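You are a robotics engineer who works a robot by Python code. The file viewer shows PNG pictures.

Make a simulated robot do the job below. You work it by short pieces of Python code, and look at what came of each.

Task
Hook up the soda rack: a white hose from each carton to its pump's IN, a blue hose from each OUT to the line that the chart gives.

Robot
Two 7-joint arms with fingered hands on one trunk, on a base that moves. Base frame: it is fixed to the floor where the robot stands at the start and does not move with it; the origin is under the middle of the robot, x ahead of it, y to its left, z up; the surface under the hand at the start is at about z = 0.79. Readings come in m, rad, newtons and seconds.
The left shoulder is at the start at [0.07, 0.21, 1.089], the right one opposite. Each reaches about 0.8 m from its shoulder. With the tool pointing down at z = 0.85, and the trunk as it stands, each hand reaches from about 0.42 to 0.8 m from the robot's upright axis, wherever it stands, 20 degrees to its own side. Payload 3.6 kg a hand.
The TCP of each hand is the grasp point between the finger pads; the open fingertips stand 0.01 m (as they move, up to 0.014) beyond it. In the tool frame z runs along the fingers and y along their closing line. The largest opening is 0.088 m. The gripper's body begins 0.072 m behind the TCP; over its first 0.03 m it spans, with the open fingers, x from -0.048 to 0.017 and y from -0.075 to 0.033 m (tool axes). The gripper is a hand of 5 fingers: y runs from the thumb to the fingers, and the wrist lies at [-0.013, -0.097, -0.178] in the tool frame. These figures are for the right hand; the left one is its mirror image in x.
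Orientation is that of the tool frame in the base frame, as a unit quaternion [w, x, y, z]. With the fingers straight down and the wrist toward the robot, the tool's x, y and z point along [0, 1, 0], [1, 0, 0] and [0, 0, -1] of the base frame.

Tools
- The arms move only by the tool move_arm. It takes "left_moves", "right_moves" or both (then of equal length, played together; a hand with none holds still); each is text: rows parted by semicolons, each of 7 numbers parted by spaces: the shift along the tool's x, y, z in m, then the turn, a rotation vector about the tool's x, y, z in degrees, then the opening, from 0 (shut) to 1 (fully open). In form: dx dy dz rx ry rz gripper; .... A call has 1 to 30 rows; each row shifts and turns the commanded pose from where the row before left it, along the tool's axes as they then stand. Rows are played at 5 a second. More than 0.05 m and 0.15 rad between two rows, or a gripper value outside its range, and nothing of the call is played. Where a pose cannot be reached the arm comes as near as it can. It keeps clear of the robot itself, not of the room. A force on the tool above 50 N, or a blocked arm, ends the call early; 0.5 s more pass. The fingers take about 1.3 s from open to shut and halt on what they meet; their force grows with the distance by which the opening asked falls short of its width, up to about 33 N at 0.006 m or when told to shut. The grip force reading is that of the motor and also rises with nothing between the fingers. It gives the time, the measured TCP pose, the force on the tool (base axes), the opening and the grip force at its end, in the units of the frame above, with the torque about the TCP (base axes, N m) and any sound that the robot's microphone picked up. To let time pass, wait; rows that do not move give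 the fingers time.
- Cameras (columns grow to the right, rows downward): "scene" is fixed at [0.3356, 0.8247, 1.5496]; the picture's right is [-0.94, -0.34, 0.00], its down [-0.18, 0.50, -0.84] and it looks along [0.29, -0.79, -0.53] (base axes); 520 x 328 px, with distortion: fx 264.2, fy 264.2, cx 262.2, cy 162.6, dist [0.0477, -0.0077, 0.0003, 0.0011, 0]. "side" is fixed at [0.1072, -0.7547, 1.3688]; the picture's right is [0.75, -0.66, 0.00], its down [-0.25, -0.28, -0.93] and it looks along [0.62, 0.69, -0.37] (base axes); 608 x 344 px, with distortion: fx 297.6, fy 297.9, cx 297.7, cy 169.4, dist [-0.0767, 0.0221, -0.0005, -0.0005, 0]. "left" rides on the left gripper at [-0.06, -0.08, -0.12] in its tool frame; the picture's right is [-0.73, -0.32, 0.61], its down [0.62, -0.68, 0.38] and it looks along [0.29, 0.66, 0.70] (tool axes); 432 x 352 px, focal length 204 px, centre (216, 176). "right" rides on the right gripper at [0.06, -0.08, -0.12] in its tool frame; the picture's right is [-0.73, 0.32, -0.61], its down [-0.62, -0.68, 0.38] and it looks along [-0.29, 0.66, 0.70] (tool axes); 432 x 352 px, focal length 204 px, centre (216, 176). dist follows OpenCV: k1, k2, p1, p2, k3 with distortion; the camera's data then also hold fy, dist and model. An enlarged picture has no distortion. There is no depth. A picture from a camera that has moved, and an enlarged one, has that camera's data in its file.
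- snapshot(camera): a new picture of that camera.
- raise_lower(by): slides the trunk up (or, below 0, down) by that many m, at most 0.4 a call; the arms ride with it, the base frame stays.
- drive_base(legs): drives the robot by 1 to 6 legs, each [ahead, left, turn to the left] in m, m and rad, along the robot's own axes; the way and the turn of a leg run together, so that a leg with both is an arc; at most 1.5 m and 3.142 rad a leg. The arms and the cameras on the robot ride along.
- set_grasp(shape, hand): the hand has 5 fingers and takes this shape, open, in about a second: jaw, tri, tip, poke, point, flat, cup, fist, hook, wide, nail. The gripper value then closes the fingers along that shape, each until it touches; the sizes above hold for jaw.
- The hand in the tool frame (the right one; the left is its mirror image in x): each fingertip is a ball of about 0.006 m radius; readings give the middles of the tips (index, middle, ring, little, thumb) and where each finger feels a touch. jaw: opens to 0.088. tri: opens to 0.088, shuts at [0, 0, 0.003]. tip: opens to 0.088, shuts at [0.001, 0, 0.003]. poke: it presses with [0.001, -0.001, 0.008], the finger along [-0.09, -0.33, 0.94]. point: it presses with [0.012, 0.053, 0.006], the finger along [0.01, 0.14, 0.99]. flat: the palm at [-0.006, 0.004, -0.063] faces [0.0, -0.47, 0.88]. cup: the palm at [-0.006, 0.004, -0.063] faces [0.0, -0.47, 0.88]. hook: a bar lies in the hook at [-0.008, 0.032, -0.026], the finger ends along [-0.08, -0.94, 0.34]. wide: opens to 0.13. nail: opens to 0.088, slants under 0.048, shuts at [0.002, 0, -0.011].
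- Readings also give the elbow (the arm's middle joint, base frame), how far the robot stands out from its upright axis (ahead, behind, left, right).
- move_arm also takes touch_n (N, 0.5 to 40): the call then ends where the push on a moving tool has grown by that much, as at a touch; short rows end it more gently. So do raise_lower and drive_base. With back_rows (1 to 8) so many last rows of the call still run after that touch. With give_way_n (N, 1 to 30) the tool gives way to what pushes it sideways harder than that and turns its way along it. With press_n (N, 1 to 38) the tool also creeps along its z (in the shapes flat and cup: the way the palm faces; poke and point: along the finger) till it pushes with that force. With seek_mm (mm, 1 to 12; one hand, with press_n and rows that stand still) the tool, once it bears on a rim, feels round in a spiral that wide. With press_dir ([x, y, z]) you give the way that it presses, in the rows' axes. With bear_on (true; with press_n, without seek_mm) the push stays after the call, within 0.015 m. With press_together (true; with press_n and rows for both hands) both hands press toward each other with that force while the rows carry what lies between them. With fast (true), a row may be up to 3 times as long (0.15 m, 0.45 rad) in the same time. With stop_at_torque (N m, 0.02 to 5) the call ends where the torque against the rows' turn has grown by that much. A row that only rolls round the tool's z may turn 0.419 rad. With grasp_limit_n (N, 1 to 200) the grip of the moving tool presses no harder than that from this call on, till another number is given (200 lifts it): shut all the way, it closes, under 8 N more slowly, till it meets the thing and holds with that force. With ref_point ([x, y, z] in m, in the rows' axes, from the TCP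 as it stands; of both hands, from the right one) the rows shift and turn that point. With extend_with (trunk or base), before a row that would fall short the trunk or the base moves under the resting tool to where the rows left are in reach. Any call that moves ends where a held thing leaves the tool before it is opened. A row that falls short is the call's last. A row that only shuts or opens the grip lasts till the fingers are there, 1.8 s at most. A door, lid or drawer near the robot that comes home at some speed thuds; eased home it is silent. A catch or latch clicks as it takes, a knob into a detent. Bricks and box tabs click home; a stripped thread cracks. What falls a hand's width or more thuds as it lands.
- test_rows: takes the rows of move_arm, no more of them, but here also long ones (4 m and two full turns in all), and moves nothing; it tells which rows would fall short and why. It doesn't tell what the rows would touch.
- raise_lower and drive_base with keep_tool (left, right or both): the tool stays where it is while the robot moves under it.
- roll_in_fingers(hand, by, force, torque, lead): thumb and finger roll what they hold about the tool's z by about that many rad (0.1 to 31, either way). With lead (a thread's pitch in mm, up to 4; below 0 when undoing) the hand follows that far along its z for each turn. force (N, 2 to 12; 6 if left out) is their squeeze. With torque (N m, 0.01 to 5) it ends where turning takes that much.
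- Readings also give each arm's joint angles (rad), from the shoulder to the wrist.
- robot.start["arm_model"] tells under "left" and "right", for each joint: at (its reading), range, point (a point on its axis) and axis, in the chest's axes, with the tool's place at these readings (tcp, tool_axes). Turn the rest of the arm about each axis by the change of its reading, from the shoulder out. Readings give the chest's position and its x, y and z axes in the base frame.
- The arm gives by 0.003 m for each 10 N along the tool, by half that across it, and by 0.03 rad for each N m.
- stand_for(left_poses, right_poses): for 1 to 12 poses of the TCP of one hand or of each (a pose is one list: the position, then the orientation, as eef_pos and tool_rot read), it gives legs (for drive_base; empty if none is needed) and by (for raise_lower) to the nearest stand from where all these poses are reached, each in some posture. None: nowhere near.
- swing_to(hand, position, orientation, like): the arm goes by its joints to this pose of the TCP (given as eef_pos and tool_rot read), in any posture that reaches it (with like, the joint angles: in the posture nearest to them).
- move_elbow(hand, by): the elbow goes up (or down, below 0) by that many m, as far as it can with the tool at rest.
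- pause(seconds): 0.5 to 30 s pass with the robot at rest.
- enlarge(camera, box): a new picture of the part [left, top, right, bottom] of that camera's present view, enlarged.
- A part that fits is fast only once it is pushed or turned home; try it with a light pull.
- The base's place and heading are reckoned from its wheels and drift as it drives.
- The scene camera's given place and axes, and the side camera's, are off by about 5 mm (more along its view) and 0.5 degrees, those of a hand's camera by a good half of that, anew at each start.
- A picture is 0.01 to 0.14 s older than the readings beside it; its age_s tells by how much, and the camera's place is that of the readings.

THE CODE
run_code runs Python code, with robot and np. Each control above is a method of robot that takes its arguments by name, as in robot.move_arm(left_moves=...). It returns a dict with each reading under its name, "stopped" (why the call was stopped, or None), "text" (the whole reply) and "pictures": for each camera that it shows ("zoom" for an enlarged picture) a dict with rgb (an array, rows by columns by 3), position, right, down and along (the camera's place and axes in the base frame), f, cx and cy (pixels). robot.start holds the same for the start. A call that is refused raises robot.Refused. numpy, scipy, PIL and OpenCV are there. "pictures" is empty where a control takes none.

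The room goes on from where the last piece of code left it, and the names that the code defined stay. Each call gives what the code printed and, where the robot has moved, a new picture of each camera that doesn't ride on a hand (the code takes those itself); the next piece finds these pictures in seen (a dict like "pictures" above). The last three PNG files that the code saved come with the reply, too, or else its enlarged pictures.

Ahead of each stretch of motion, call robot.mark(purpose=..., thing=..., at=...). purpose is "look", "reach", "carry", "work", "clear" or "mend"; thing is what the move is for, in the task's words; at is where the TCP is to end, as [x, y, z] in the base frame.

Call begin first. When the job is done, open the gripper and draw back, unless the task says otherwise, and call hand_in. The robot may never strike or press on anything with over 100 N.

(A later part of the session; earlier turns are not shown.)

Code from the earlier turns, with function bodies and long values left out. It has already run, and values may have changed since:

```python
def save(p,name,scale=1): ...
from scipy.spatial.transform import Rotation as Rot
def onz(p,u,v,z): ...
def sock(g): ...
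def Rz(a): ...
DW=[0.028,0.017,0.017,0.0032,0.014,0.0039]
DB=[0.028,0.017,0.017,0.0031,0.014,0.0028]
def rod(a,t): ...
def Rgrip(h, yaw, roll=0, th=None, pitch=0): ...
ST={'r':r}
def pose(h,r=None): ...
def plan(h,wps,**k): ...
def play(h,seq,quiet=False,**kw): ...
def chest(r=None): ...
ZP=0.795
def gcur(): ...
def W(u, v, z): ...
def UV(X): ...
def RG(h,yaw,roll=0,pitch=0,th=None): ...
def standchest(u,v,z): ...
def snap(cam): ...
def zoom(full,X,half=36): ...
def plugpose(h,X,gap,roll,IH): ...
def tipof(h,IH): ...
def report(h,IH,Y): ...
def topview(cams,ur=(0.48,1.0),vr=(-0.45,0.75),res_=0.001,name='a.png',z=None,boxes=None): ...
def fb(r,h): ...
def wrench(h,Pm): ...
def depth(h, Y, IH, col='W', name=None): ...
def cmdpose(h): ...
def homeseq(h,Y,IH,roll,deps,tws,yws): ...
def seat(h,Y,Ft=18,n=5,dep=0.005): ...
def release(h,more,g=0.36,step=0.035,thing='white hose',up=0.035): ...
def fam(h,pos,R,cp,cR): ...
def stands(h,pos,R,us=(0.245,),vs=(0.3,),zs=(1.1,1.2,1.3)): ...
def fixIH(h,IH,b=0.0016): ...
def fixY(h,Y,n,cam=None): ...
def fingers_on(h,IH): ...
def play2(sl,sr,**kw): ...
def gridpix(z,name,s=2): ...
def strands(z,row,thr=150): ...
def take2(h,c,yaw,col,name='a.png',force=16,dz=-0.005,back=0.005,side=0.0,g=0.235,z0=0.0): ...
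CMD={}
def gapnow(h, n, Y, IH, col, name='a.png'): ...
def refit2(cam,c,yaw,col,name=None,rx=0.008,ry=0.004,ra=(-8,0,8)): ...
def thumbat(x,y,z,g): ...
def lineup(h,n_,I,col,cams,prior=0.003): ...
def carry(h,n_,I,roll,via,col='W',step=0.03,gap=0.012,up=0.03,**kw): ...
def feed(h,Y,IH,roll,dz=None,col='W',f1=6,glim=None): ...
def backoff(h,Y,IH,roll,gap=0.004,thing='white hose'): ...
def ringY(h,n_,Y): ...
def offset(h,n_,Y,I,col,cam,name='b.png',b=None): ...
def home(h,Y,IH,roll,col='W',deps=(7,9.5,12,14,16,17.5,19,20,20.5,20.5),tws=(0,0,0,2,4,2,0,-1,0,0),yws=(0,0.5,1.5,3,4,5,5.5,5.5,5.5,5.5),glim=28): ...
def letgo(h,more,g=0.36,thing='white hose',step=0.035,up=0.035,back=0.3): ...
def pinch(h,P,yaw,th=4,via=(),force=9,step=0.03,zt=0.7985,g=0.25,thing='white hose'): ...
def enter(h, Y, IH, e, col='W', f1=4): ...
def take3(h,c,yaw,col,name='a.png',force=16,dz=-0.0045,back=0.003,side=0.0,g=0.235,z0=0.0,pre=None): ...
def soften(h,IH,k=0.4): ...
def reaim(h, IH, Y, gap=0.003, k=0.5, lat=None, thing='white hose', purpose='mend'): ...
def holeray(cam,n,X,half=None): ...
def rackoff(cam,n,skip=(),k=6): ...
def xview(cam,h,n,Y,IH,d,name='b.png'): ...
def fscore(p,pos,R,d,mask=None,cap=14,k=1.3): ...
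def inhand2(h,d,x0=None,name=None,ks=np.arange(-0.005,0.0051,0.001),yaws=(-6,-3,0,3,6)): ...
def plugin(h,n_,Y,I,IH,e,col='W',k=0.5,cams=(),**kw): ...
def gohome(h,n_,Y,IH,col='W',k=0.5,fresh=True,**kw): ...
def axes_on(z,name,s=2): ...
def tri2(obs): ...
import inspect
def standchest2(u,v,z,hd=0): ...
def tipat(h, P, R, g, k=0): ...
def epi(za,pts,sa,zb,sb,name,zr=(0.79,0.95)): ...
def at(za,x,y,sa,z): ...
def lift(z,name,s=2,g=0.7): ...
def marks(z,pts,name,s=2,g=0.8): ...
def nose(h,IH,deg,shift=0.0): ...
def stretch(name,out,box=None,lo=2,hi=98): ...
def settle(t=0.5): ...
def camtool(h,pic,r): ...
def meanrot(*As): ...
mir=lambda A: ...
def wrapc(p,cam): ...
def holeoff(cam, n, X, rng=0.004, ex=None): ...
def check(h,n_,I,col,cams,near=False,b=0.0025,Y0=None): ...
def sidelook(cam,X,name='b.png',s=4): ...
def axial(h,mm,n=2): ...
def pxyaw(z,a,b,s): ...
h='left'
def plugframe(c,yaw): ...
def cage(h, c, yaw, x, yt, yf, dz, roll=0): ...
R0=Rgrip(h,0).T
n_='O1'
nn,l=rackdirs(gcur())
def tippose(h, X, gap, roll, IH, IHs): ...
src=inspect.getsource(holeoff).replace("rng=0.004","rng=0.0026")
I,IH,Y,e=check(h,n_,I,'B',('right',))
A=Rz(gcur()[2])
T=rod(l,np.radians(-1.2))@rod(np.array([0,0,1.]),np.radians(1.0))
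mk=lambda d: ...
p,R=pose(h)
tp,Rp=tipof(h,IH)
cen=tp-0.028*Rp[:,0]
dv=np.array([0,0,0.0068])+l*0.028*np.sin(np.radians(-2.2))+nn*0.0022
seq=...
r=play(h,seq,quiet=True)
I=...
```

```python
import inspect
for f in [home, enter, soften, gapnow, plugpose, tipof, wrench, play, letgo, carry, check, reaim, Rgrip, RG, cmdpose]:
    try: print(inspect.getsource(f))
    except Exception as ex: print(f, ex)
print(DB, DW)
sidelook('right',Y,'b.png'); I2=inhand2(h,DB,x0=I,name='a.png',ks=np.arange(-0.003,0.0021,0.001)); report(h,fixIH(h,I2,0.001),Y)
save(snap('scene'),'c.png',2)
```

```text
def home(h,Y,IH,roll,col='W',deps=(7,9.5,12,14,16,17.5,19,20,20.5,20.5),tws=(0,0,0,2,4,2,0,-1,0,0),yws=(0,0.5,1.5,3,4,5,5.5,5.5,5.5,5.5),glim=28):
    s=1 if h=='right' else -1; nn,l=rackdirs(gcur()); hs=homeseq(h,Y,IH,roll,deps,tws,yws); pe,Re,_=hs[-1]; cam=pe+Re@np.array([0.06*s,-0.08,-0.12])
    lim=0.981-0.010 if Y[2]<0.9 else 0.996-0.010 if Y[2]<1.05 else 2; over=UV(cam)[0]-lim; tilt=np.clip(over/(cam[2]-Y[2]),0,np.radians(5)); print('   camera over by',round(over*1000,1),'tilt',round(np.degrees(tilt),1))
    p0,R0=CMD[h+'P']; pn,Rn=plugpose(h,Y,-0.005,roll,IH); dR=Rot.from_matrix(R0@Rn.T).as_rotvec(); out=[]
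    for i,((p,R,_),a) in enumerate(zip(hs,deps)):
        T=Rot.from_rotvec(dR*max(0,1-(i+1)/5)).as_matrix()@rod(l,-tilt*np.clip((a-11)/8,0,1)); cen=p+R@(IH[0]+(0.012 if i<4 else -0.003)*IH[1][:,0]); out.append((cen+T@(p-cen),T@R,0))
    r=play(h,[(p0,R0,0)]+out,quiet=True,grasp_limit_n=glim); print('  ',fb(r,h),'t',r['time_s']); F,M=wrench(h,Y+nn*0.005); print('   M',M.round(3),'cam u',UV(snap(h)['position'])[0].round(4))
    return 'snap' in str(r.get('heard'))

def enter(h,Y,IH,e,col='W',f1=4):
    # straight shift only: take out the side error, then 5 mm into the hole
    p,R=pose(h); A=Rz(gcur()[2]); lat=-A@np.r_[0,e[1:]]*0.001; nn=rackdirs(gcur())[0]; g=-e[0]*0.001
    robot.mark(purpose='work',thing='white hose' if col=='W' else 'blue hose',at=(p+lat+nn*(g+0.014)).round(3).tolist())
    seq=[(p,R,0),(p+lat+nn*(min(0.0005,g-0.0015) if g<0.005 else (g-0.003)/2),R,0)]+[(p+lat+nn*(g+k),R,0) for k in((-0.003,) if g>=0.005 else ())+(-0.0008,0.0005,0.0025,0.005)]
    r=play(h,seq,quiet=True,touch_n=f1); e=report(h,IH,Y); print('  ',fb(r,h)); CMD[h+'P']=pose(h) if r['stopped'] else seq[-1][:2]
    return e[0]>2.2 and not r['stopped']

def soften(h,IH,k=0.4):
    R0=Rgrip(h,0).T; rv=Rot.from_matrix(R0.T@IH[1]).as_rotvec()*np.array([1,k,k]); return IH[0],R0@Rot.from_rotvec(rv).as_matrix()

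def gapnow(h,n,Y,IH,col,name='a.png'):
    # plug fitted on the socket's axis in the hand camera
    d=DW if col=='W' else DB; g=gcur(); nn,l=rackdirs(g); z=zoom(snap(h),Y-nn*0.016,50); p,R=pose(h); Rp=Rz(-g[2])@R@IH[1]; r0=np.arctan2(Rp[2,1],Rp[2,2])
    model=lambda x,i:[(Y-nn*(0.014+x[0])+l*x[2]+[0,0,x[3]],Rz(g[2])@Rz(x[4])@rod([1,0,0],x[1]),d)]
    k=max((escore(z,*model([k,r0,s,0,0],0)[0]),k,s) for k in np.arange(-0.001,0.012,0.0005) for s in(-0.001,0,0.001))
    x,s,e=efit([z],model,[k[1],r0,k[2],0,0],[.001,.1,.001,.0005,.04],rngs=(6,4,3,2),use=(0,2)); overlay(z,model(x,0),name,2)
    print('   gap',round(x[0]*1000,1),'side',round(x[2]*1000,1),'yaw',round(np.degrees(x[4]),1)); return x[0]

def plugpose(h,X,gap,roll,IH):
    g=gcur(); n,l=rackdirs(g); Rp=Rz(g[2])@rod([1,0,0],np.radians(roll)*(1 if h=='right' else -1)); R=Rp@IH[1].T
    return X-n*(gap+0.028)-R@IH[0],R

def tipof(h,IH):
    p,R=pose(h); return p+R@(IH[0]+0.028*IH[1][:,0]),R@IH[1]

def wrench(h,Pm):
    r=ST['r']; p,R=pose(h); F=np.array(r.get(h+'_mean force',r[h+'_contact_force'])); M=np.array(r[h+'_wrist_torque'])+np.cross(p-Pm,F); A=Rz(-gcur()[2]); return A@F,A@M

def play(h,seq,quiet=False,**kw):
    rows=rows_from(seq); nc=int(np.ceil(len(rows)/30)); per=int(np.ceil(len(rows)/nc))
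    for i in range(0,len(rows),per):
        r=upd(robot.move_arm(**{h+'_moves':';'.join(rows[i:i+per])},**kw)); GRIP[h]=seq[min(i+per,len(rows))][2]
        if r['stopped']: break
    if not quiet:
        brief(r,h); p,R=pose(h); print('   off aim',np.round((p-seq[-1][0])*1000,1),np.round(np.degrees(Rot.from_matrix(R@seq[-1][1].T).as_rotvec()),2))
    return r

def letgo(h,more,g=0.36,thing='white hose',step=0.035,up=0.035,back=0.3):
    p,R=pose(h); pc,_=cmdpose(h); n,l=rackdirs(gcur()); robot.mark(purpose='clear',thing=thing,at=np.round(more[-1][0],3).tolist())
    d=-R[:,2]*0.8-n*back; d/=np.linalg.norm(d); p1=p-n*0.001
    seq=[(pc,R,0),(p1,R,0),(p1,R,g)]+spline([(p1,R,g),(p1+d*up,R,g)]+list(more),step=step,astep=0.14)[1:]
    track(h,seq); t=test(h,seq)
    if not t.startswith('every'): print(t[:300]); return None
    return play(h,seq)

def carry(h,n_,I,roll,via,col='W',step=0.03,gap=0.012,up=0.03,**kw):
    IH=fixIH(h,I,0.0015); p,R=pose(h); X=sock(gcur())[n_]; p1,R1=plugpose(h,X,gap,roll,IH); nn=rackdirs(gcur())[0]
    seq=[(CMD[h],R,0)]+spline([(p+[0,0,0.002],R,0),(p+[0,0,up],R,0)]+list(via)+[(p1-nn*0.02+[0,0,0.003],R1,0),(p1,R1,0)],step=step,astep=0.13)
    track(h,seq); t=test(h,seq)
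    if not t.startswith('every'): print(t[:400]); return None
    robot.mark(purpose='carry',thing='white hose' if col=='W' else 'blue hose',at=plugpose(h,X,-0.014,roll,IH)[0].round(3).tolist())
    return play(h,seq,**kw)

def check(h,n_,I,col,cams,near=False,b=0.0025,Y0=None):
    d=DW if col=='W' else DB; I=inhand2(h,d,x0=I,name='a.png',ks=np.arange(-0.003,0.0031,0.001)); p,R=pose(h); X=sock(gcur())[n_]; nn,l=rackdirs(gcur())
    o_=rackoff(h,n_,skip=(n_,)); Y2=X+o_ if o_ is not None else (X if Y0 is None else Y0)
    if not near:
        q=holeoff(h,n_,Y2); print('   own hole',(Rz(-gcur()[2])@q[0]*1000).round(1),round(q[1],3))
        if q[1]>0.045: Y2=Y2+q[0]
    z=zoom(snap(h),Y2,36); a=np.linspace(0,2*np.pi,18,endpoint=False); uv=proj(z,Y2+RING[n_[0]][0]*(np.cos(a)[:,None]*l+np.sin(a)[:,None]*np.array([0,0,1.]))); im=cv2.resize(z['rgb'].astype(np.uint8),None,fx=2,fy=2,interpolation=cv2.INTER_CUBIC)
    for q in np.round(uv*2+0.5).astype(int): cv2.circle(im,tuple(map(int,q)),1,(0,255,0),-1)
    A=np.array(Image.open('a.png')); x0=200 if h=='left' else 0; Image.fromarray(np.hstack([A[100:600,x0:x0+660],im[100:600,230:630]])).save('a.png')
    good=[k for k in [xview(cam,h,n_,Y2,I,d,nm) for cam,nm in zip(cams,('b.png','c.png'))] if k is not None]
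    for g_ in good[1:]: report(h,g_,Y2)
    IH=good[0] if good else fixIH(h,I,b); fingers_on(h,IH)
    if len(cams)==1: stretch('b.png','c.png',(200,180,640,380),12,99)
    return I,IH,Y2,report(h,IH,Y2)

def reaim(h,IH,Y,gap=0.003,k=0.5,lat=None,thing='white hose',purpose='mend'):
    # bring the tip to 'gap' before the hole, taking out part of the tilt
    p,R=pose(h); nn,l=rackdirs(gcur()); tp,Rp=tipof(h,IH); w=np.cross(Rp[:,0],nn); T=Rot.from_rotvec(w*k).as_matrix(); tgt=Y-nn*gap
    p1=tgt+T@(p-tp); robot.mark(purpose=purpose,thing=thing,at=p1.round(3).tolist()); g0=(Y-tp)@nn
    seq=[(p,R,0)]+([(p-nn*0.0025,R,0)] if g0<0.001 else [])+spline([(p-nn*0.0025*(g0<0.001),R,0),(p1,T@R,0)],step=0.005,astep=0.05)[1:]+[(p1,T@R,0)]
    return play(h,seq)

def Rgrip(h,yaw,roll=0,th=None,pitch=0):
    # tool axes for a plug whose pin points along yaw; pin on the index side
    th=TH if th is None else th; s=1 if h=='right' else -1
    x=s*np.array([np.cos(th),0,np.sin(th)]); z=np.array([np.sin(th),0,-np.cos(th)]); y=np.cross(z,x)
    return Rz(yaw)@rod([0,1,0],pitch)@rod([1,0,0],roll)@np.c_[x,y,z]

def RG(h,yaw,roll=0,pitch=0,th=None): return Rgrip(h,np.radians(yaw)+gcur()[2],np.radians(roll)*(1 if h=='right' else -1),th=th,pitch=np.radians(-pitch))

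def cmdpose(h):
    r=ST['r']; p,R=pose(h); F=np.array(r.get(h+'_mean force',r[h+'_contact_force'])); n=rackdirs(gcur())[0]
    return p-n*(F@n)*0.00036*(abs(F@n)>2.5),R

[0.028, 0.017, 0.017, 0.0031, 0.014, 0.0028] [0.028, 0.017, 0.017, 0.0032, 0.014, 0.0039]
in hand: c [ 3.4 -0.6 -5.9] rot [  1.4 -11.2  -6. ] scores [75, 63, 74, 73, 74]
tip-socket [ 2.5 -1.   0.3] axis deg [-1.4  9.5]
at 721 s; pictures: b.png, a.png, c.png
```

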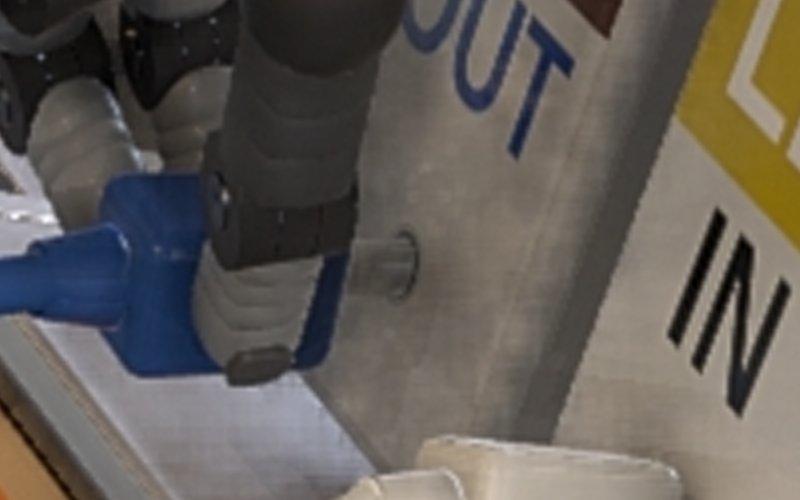

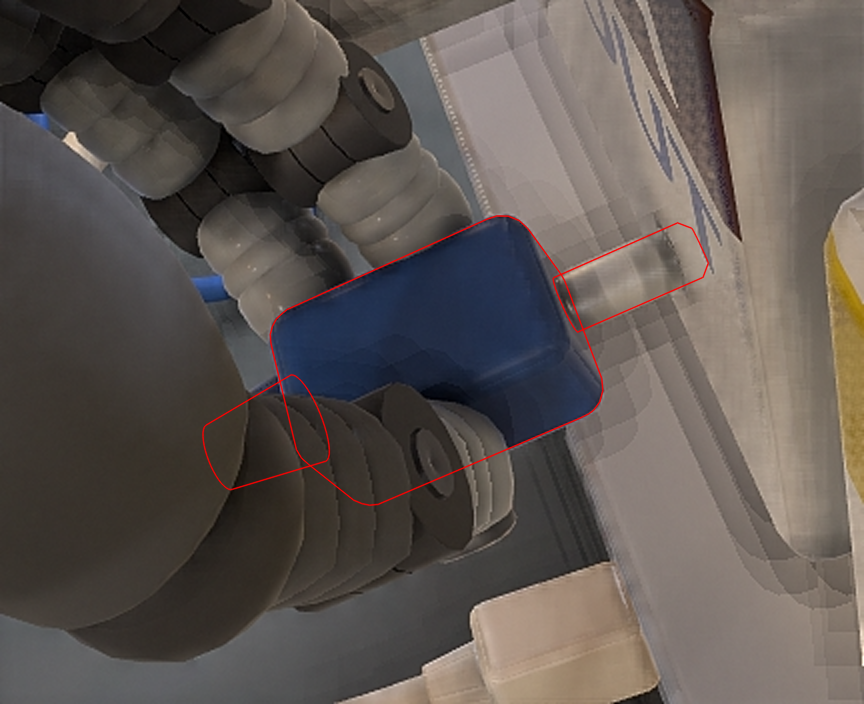

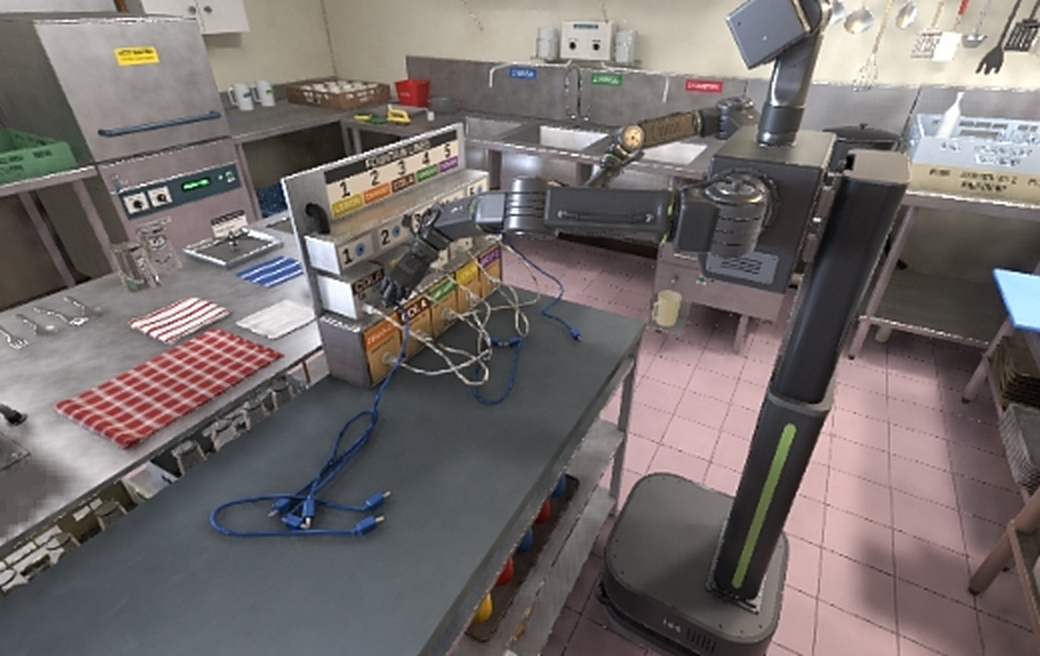

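```python
I=I2; IH=fixIH(h,I,0.001); IHs=soften(h,IH,0.4)
Rp=Rz(-gcur()[2])@pose(h)[1]@IHs[1]; ro=np.degrees(np.arctan2(Rp[2,1],Rp[2,2]))*-1; print(ro)
p,R=pose(h); print(UV(p).round(4), UV(snap(h)['position']).round(4))
for d_ in (5,7,14):
    p1,R1=plugpose(h,Y,-d_/1000,ro,IHs); print(d_,(Rz(-gcur()[2])@(p1-p)*1000).round(1),np.degrees(Rz(-gcur()[2])@Rot.from_matrix(R1@R.T).as_rotvec()).round(1),UV(p1+R1@np.array([-0.06,-0.08,-0.12])).round(4))
```

```text
-2.8051093949380057
[0.9531 0.125  0.9857] [0.9643 0.0385 1.1243]
5 [2.5 0.4 4.5] [-0.1  3.  -2.4] [0.9684 0.0424 1.1219]
7 [4.5 0.4 4.5] [-0.1  3.  -2.4] [0.9704 0.0424 1.1219]
14 [11.5  0.4  4.5] [-0.1  3.  -2.4] [0.9774 0.0424 1.1219]
at 721 s; pictures: none, as the robot has not moved
```

```python
robot.mark(purpose='work',thing='blue hose',at=plugpose(h,Y,-0.014,ro,IHs)[0].round(3).tolist())
ok=gohome(h,'O1',Y-[0,0,0.001],IH,'B',k=0.4,deps=(5,7,9.5,12,14,16,17.5,19,20,20.5,20.5),tws=(0,0,0,0,2,4,2,0,-1,0,0),yws=(0,0,0.5,1.5,3,4,5,5.5,5.5,5.5,5.5),glim=26)
sidelook('right',Y,'b.png')
```

```text
camera over by 5.1 tilt 2.1
   F [-12.5  -0.6  -3.6] T [0.03 0.1  0.  ] gf 26.3 heard snap  t 723.8
   M [ 0.035 -0.067 -0.003] cam u 0.9871
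   gap -1.0 side -0.5 yaw -0.8
snap
at 724 s; pictures: scene, side, a.png, b.png
```

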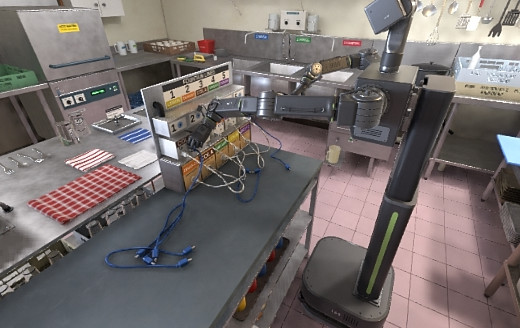

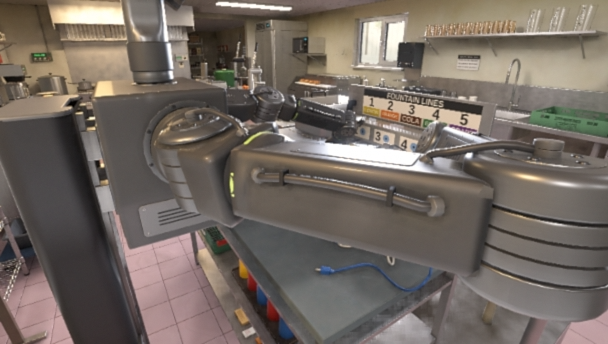

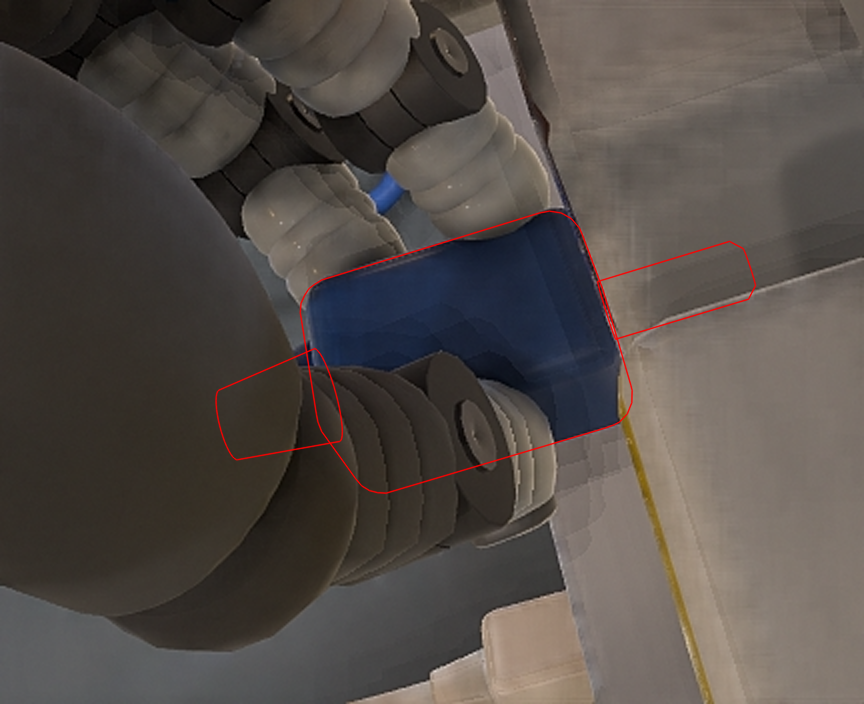

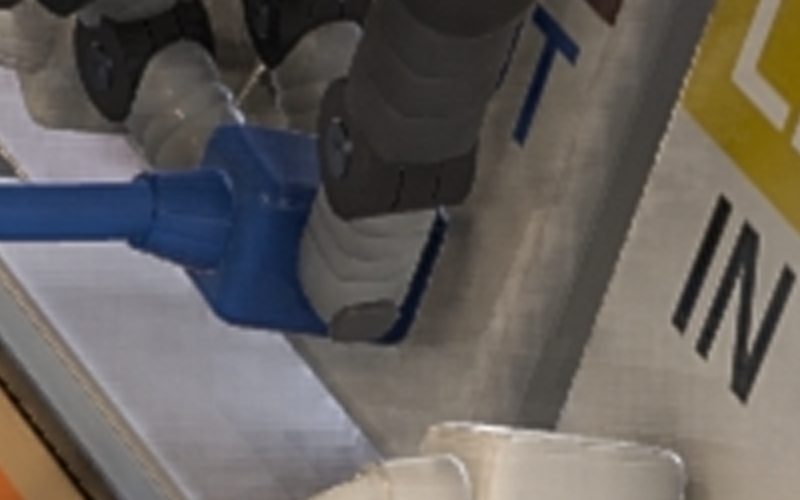

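```python
topview(['scene'],ur=(0.48,1.05),vr=(-0.45,0.8),res_=0.001,name='a.png')
full=snap('scene'); z=zoom(full,W(0.79,0.5,ZP),75); save(z,'b.png',1.5)
z=zoom(full,W(0.8,0.0,0.85),75); save(z,'c.png',1.5)
```

```text
at 724 s; pictures: a.png, b.png, c.png
```

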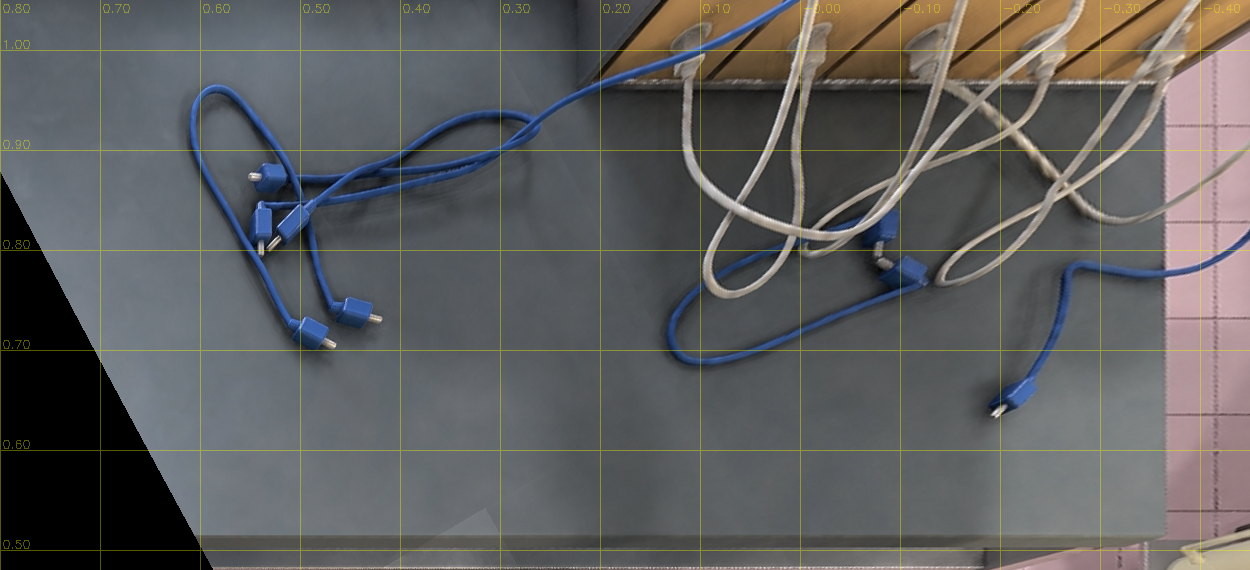

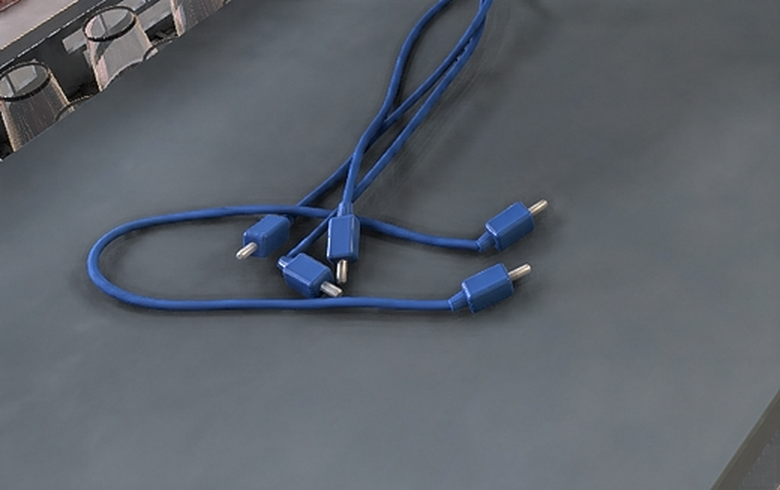

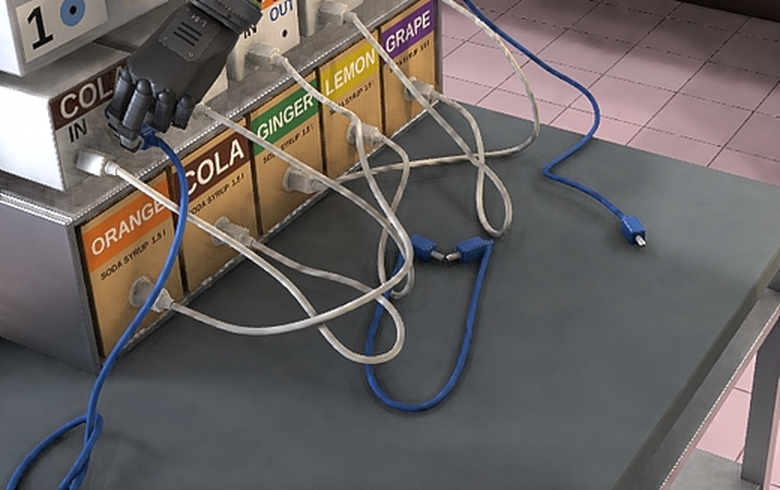

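```python
z=zoom(full,W(0.88,0.35,0.81),44); marks(z,[],'a.png',2,0.7)
z=zoom(full,W(0.83,0.52,0.80),44); marks(z,[],'b.png',2,0.7)
save(snap('right'),'c.png',2)
```

```text
at 724 s; pictures: a.png, b.png, c.png
```

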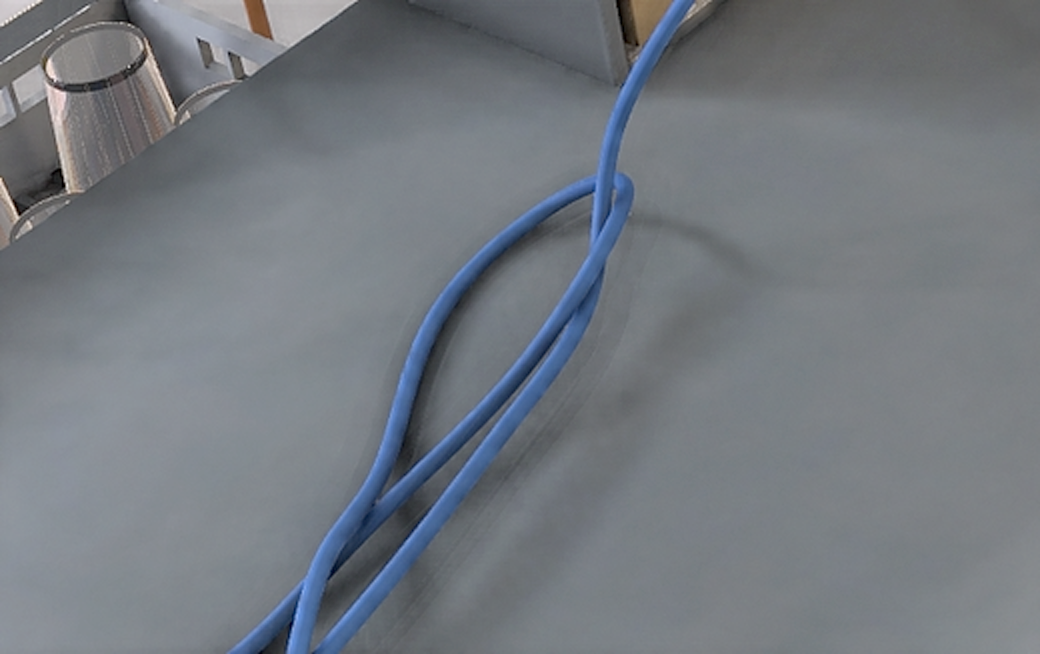

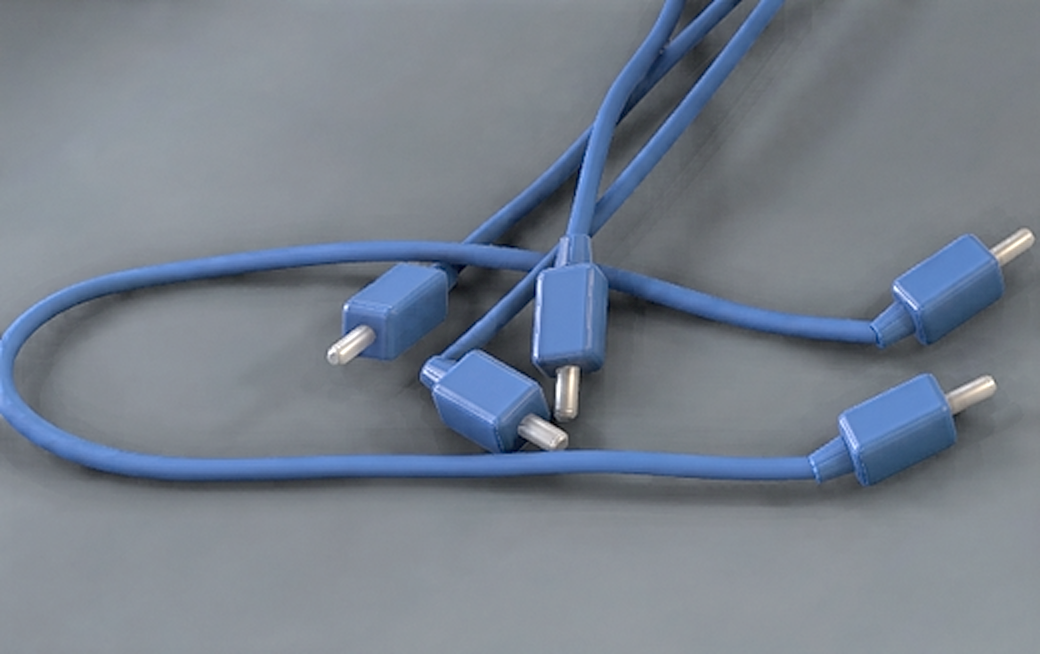

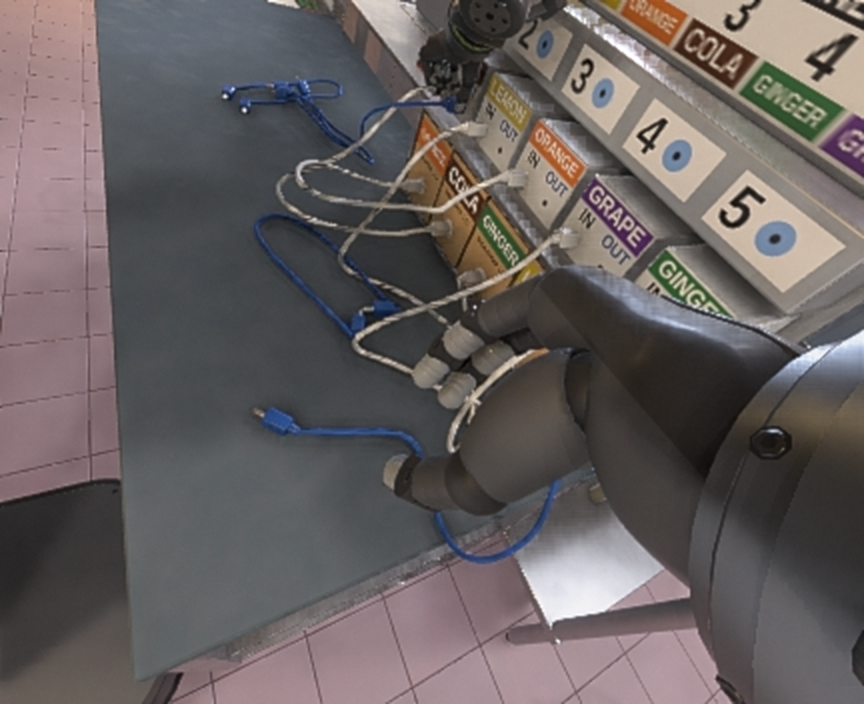

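```python
fs=snap('scene'); fr=snap('right')
zs=zoom(fs,W(0.76,0.07,0.82),40); zr=zoom(fr,W(0.76,0.07,0.82),50)
marks(zs,[W(0.7,0.1,0.793),W(0.75,0.1,0.793),W(0.7,0.15,0.793)],'a.png',2); marks(zr,[W(0.7,0.1,0.793),W(0.75,0.1,0.793),W(0.7,0.15,0.793)],'b.png',2)
```

```text
at 724 s; pictures: a.png, b.png
```

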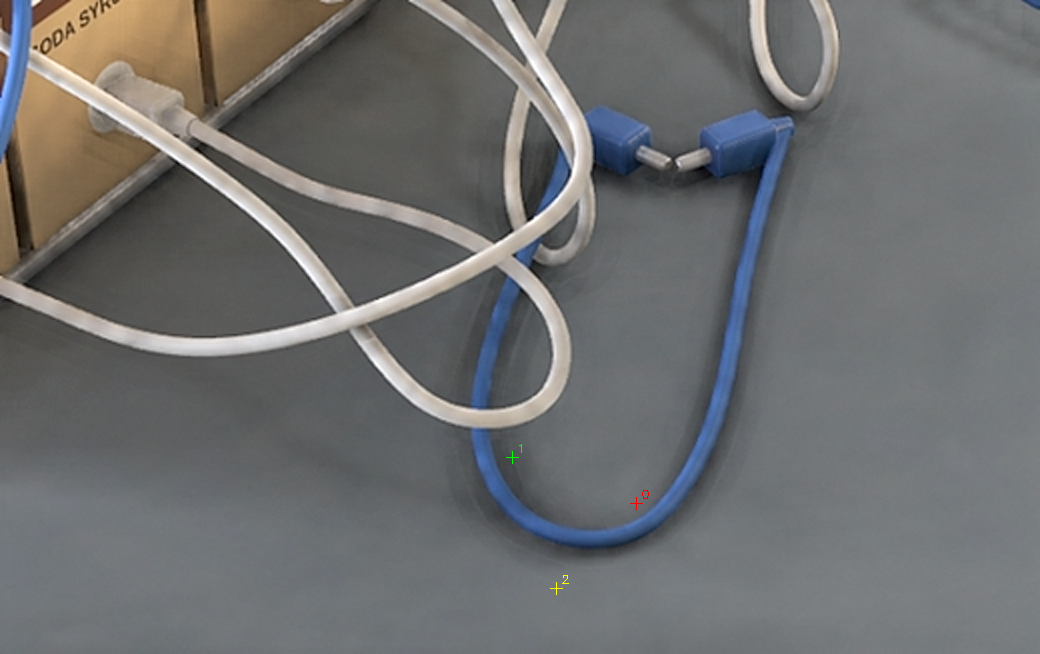

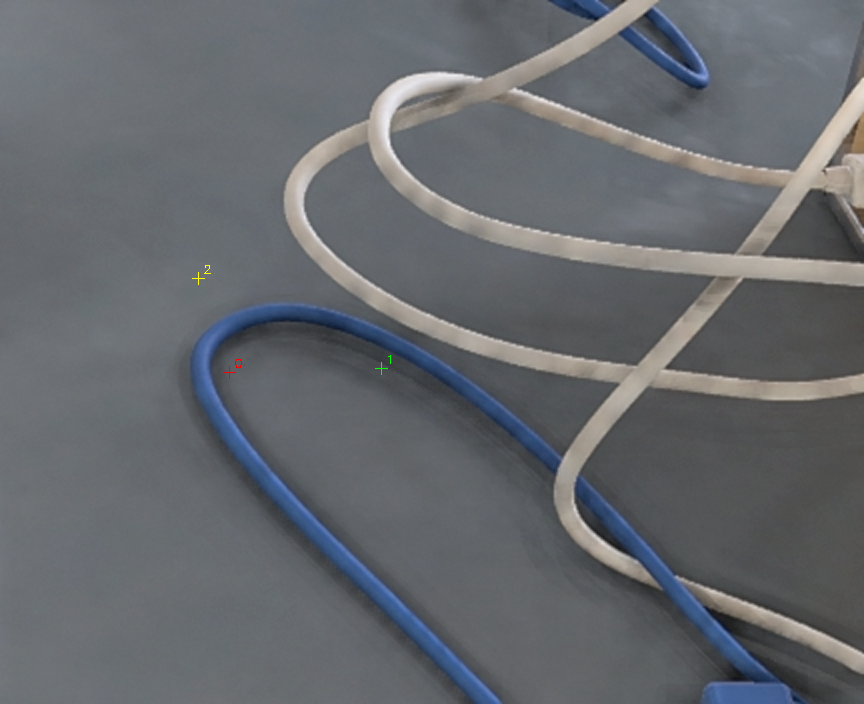

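```python
epi(zs,[(562,355),(530,410),(450,410),(590,540),(670,505),(715,420),(510,500)],2,zr,2,'a.png',zr=(0.79,0.9))
for x,y in [(590,540),(640,528),(670,505),(715,420),(510,500)]: print((x,y),[UV(onz(zs,x/2,y/2,z_)).round(3) for z_ in (0.794,0.80,0.81)])
for x,y in [(562,355),(530,410),(450,410)]: print((x,y),[UV(onz(zs,x/2,y/2,z_)).round(3) for z_ in (0.82,0.83,0.84,0.85)])
```

```text
(590, 540) [array([0.702, 0.125, 0.794]), array([0.698, 0.131, 0.8  ]), array([0.692, 0.141, 0.81 ])]
(640, 528) [array([0.691, 0.112, 0.794]), array([0.687, 0.118, 0.8  ]), array([0.681, 0.128, 0.81 ])]
(670, 505) [array([0.688, 0.097, 0.794]), array([0.684, 0.103, 0.8  ]), array([0.678, 0.113, 0.81 ])]
(715, 420) [array([0.698, 0.049, 0.794]), array([0.694, 0.056, 0.8  ]), array([0.688, 0.067, 0.81 ])]
(510, 500) [array([0.737, 0.121, 0.794]), array([0.733, 0.127, 0.8  ]), array([0.726, 0.137, 0.81 ])]
(562, 355) [array([0.746, 0.072, 0.82 ]), array([0.739, 0.083, 0.83 ]), array([0.731, 0.094, 0.84 ]), array([0.724, 0.105, 0.85 ])]
(530, 410) [array([0.739, 0.103, 0.82 ]), array([0.732, 0.114, 0.83 ]), array([0.725, 0.124, 0.84 ]), array([0.717, 0.135, 0.85 ])]
(450, 410) [array([0.763, 0.117, 0.82 ]), array([0.755, 0.127, 0.83 ]), array([0.748, 0.137, 0.84 ]), array([0.74 , 0.147, 0.85 ])]
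at 724 s; pictures: a.png
```

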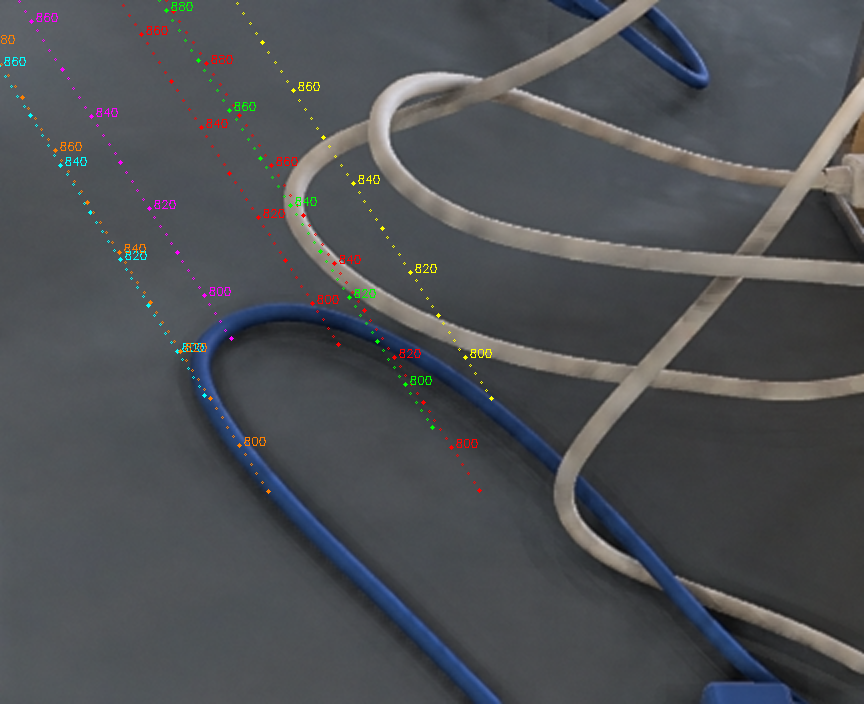

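```python
cp,cR=chest(); print(UV(cp), ST['r']['left_joint angles'])
for z in (1.15,1.2,1.25,1.3):
    cp_,cR_=standchest(0.246,-0.185,z)
    print(z,{(y,t):[round(fam('left',W(*P,0.80),RG('left',y,-2,th=np.radians(t)),cp_,cR_),2) for P in [(0.70,0.125),(0.62,0.36)]] for y in (15,0,-20,-76,-125) for t in (6,)})
for vb in (-0.185,-0.31):
  for z in (1.2,1.25,1.3):
    cp_,cR_=standchest(0.246,vb,z); print(vb,z,{y:[round(fam('left',W(*P,0.80),RG('left',y),cp_,cR_),2) for P in [(0.63,0.1),(0.68,0.1),(0.63,0.25)]] for y in (-60,-90,-120)})
```

```text
[ 0.2435 -0.1854  1.2496] [1.531, 0.237, -2.087, 0.576, 1.185, -1.306, 2.389]
1.15 {(15, 6): [-0.06, 0.02], (0, 6): [0.02, 0.12], (-20, 6): [0.04, 0.38], (-76, 6): [0.4, 0.78], (-125, 6): [0.67, 0.08]}
1.2 {(15, 6): [-0.06, 0.13], (0, 6): [0.03, 0.22], (-20, 6): [0.08, 0.43], (-76, 6): [0.52, 0.79], (-125, 6): [0.78, 0.13]}
1.25 {(15, 6): [-0.04, 0.24], (0, 6): [0.04, 0.32], (-20, 6): [0.12, 0.51], (-76, 6): [0.65, 0.25], (-125, 6): [0.77, 0.19]}
1.3 {(15, 6): [-0.01, 0.29], (0, 6): [0.07, 0.4], (-20, 6): [0.18, 0.57], (-76, 6): [0.72, 0.15], (-125, 6): [0.67, 0.23]}
-0.185 1.2 {-60: [0.32, 0.45, 0.25], -90: [0.5, 0.64, -0.03], -120: [0.74, 0.78, 0.34]}
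-0.185 1.25 {-60: [0.49, 0.6, -0.01], -90: [0.65, 0.79, 0.27], -120: [0.71, 0.69, 0.34]}
-0.185 1.3 {-60: [0.5, 0.67, 0.14], -90: [0.62, 0.75, 0.43], -120: [0.64, 0.57, 0.34]}
-0.31 1.2 {-60: [-0.11, 0.69, 0.07], -90: [-0.05, 0.39, 0.06], -120: [0.33, 0.48, -9]}
-0.31 1.25 {-60: [0.15, 0.58, 0.58], -90: [0.37, 0.27, 0.25], -120: [0.33, 0.43, -9]}
-0.31 1.3 {-60: [0.06, 0.42, 0.45], -90: [0.46, 0.42, -9], -120: [0.38, 0.26, -9]}
at 724 s; pictures: none, as the robot has not moved
```

```python
Pp=W(0.699,0.045,0.7985); Rl=RG('left',-78,-6,th=np.radians(4))
r=letgo('left',[(W(0.86,0.105,1.06),RG('left',-12,-4,th=np.radians(24)),0.3),(W(0.72,0.07,1.02),RG('left',-50,-6,th=np.radians(12)),0.25),(W(0.675,0.048,0.91),Rl,0.25),(W(0.692,0.045,0.832),Rl,0.25)],thing='blue hose')
fl=snap('left'); marks(zoom(fl,Pp,90),[W(0.699,0.045,0.7935),W(0.688,0.097,0.7935)],'a.png',2); save(fl,'b.png',2)
save(zoom(snap('right'),sock(gcur())['O1'],50),'c.png',1.5)
```

```text
margins [12, 12, 17, 14, 11, 12, 13, 10, 10, 10, 9, 9, 15, 15, 17, 23, 29, 32, 34] max step 0.3 end [ 1.27  0.97 -2.14  2.04  0.07 -1.06  2.04]
l t729.6 at [0.6914 0.046  0.8307] F [-0.1  0.1  0.6] w 0.0226 gf 0.0 q [ 1.3   0.98 -2.18  2.06  0.04 -1.07  2.08] chest z 1.247 
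   off aim [-0.5  1.  -1.3] [-0.54 -0.4  -0.03]
at 730 s; pictures: scene, side, a.png, b.png, c.png
```

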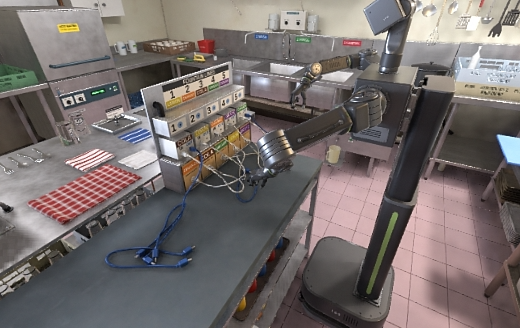

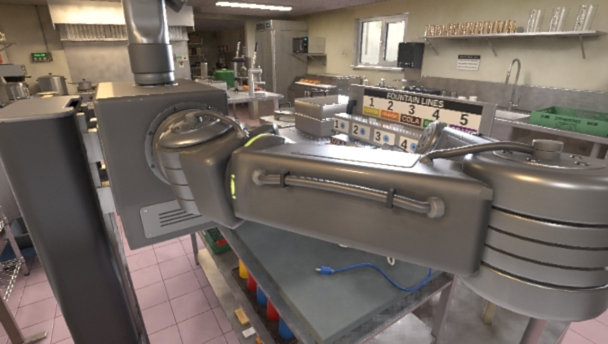

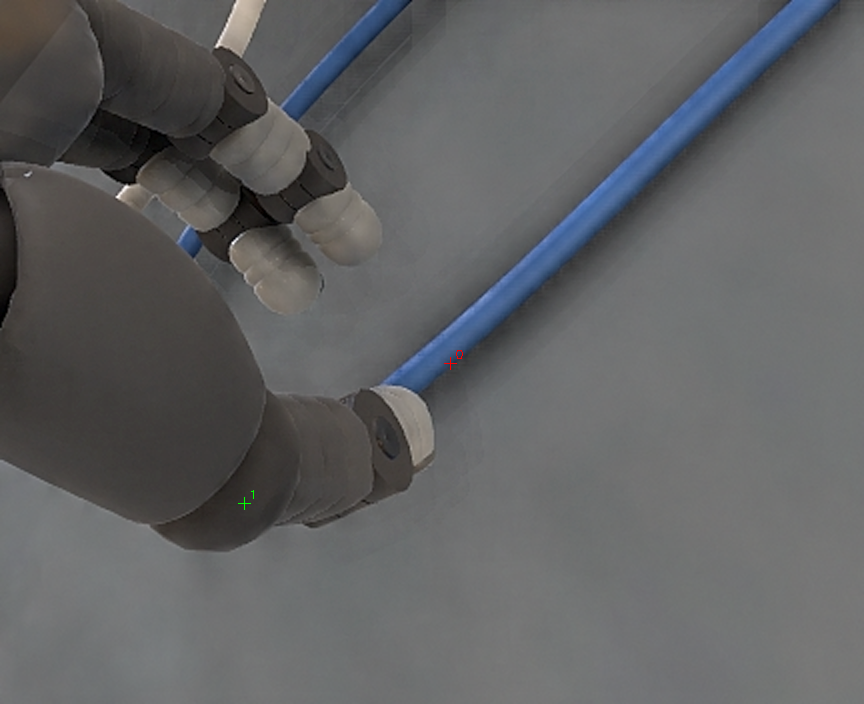

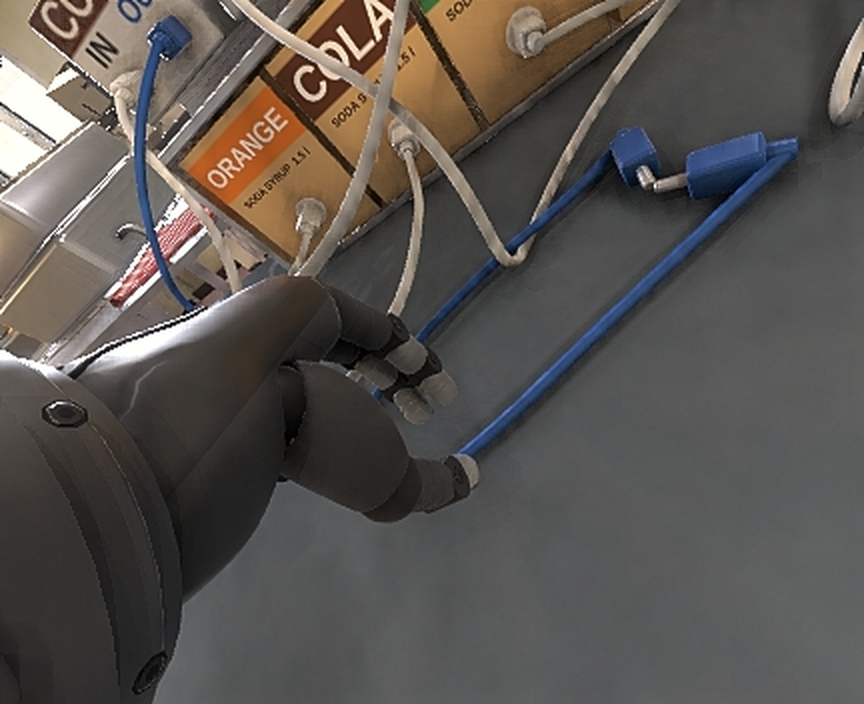

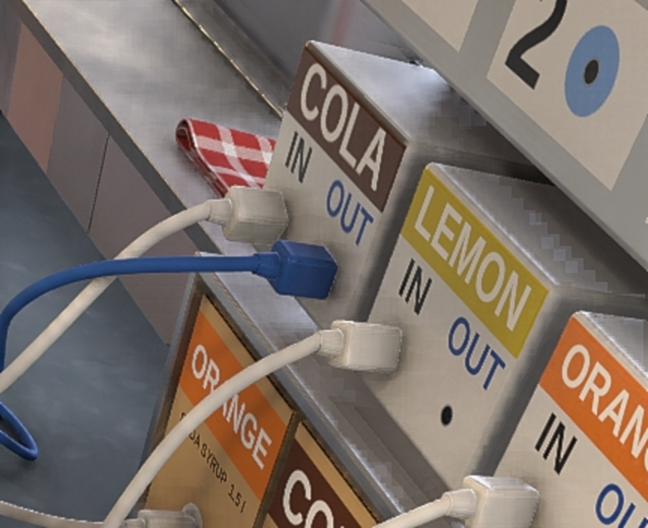

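```python
h='left'; zq=zoom(fl,Pp,90); print(UV(onz(zq,440/2,352/2,0.7935)).round(4), UV(onz(zq,440/2,352/2,0.797)).round(4))
Rl=RG(h,-78,-3,th=np.radians(4)); pl=W(0.703,0.045,0.7987)
seq=plan(h,[(pl+[0,0,0.009],Rl,0.24)],step=0.015)+[(pl+[0,0,0.003],Rl,0.2),(pl,Rl,0.17),(pl,Rl,0.17),(pl,Rl,0.0),(pl,Rl,0.0),(pl,Rl,0.0)]
robot.mark(purpose='reach',thing='blue hose',at=pl.round(3).tolist()); r=play(h,seq,grasp_limit_n=9); print(r[h+'_touch']); CMD[h]=pl
save(zoom(snap(h),pl,70),'a.png',1.5)
```

```text
[0.702  0.0464 0.7935] [0.6999 0.0448 0.797 ]
l t732.9 at [0.7028 0.0446 0.8019] F [-0.8  0.2  4.5] w 0.0 gf 8.7 q [ 1.26  0.91 -2.17  1.93  0.11 -0.98  2.06] chest z 1.247 
   off aim [-0.3 -0.4  3.2] [ 0.11 -0.06 -0.12]
Traceback (most recent call last):
  File "code297", line 4, in <module>
    robot.mark(purpose='reach',thing='blue hose',at=pl.round(3).tolist()); r=play(h,seq,grasp_limit_n=9); print(r[h+'_touch']); CMD[h]=pl
                                                                                                                ~^^^^^^^^^^^^
KeyError: 'left_touch'
at 733 s; pictures: scene, side, 2809_zoom.png
```

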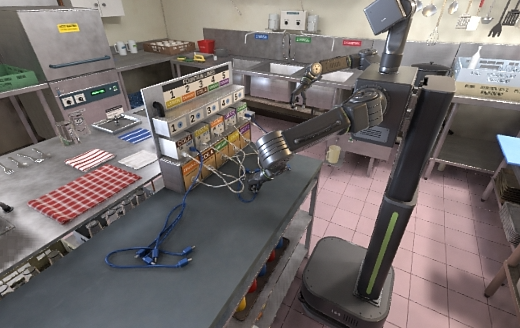

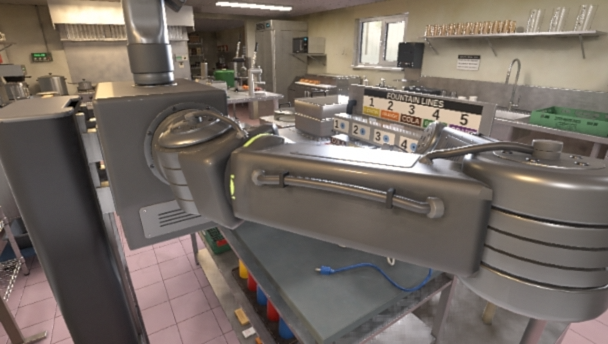

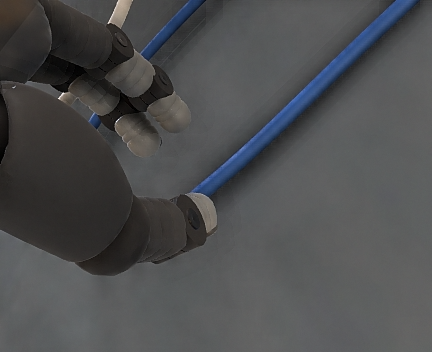

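```python
CMD[h]=pl; print(r['text'][:900]); save(zoom(snap(h),pl,60),'a.png',2); save(zoom(snap('right'),pl,40),'b.png',2)
```

```text
time_s: 732.9
left_eef_pos: [0.6968, -0.0578, 0.8019]
left_tool_rot: [0.043, 0.688, 0.724, -0.004]
left_contact_force: [-0.8, 0.3, 4.5]
left_mean force: [0.21, 0.14, 1.32]
left_wrist_torque: [-0.05, 0.03, -0.01]
left_gripper_width: 0.0
left_grip_force: 8.7
left_shape: tri
left_fingertips: [[-0.0056, -0.0014, 0.0037], [0.006, 0.0016, 0.0043], [0.0209, -0.0062, -0.0494], [0.0298, -0.0063, -0.0543], [-0.001, -0.0087, 0.004]]
left_joint angles: [1.258, 0.913, -2.166, 1.927, 0.112, -0.984, 2.061]
left_elbow: [0.5359, 0.1753, 1.1658]
right_eef_pos: [0.6066, -0.4503, 1.0692]
right_tool_rot: [-0.171, 0.443, 0.876, 0.088]
right_contact_force: [-0.6, 0.1, -0.3]
right_mean force: [0.05, -0.07, -0.29]
right_wrist_torque: [0.04, -0.01, -0.01]
right_gripper_width: 0.0307
right_grip_force: 0.1
right_shape: tri
right_fingertips: [[0.0073, 0.0211, 0.0044], [-0.0073, 0.0202, 0.0027], [-0.0208, -0.0061, -0
at 733 s; pictures: a.png, b.png
```

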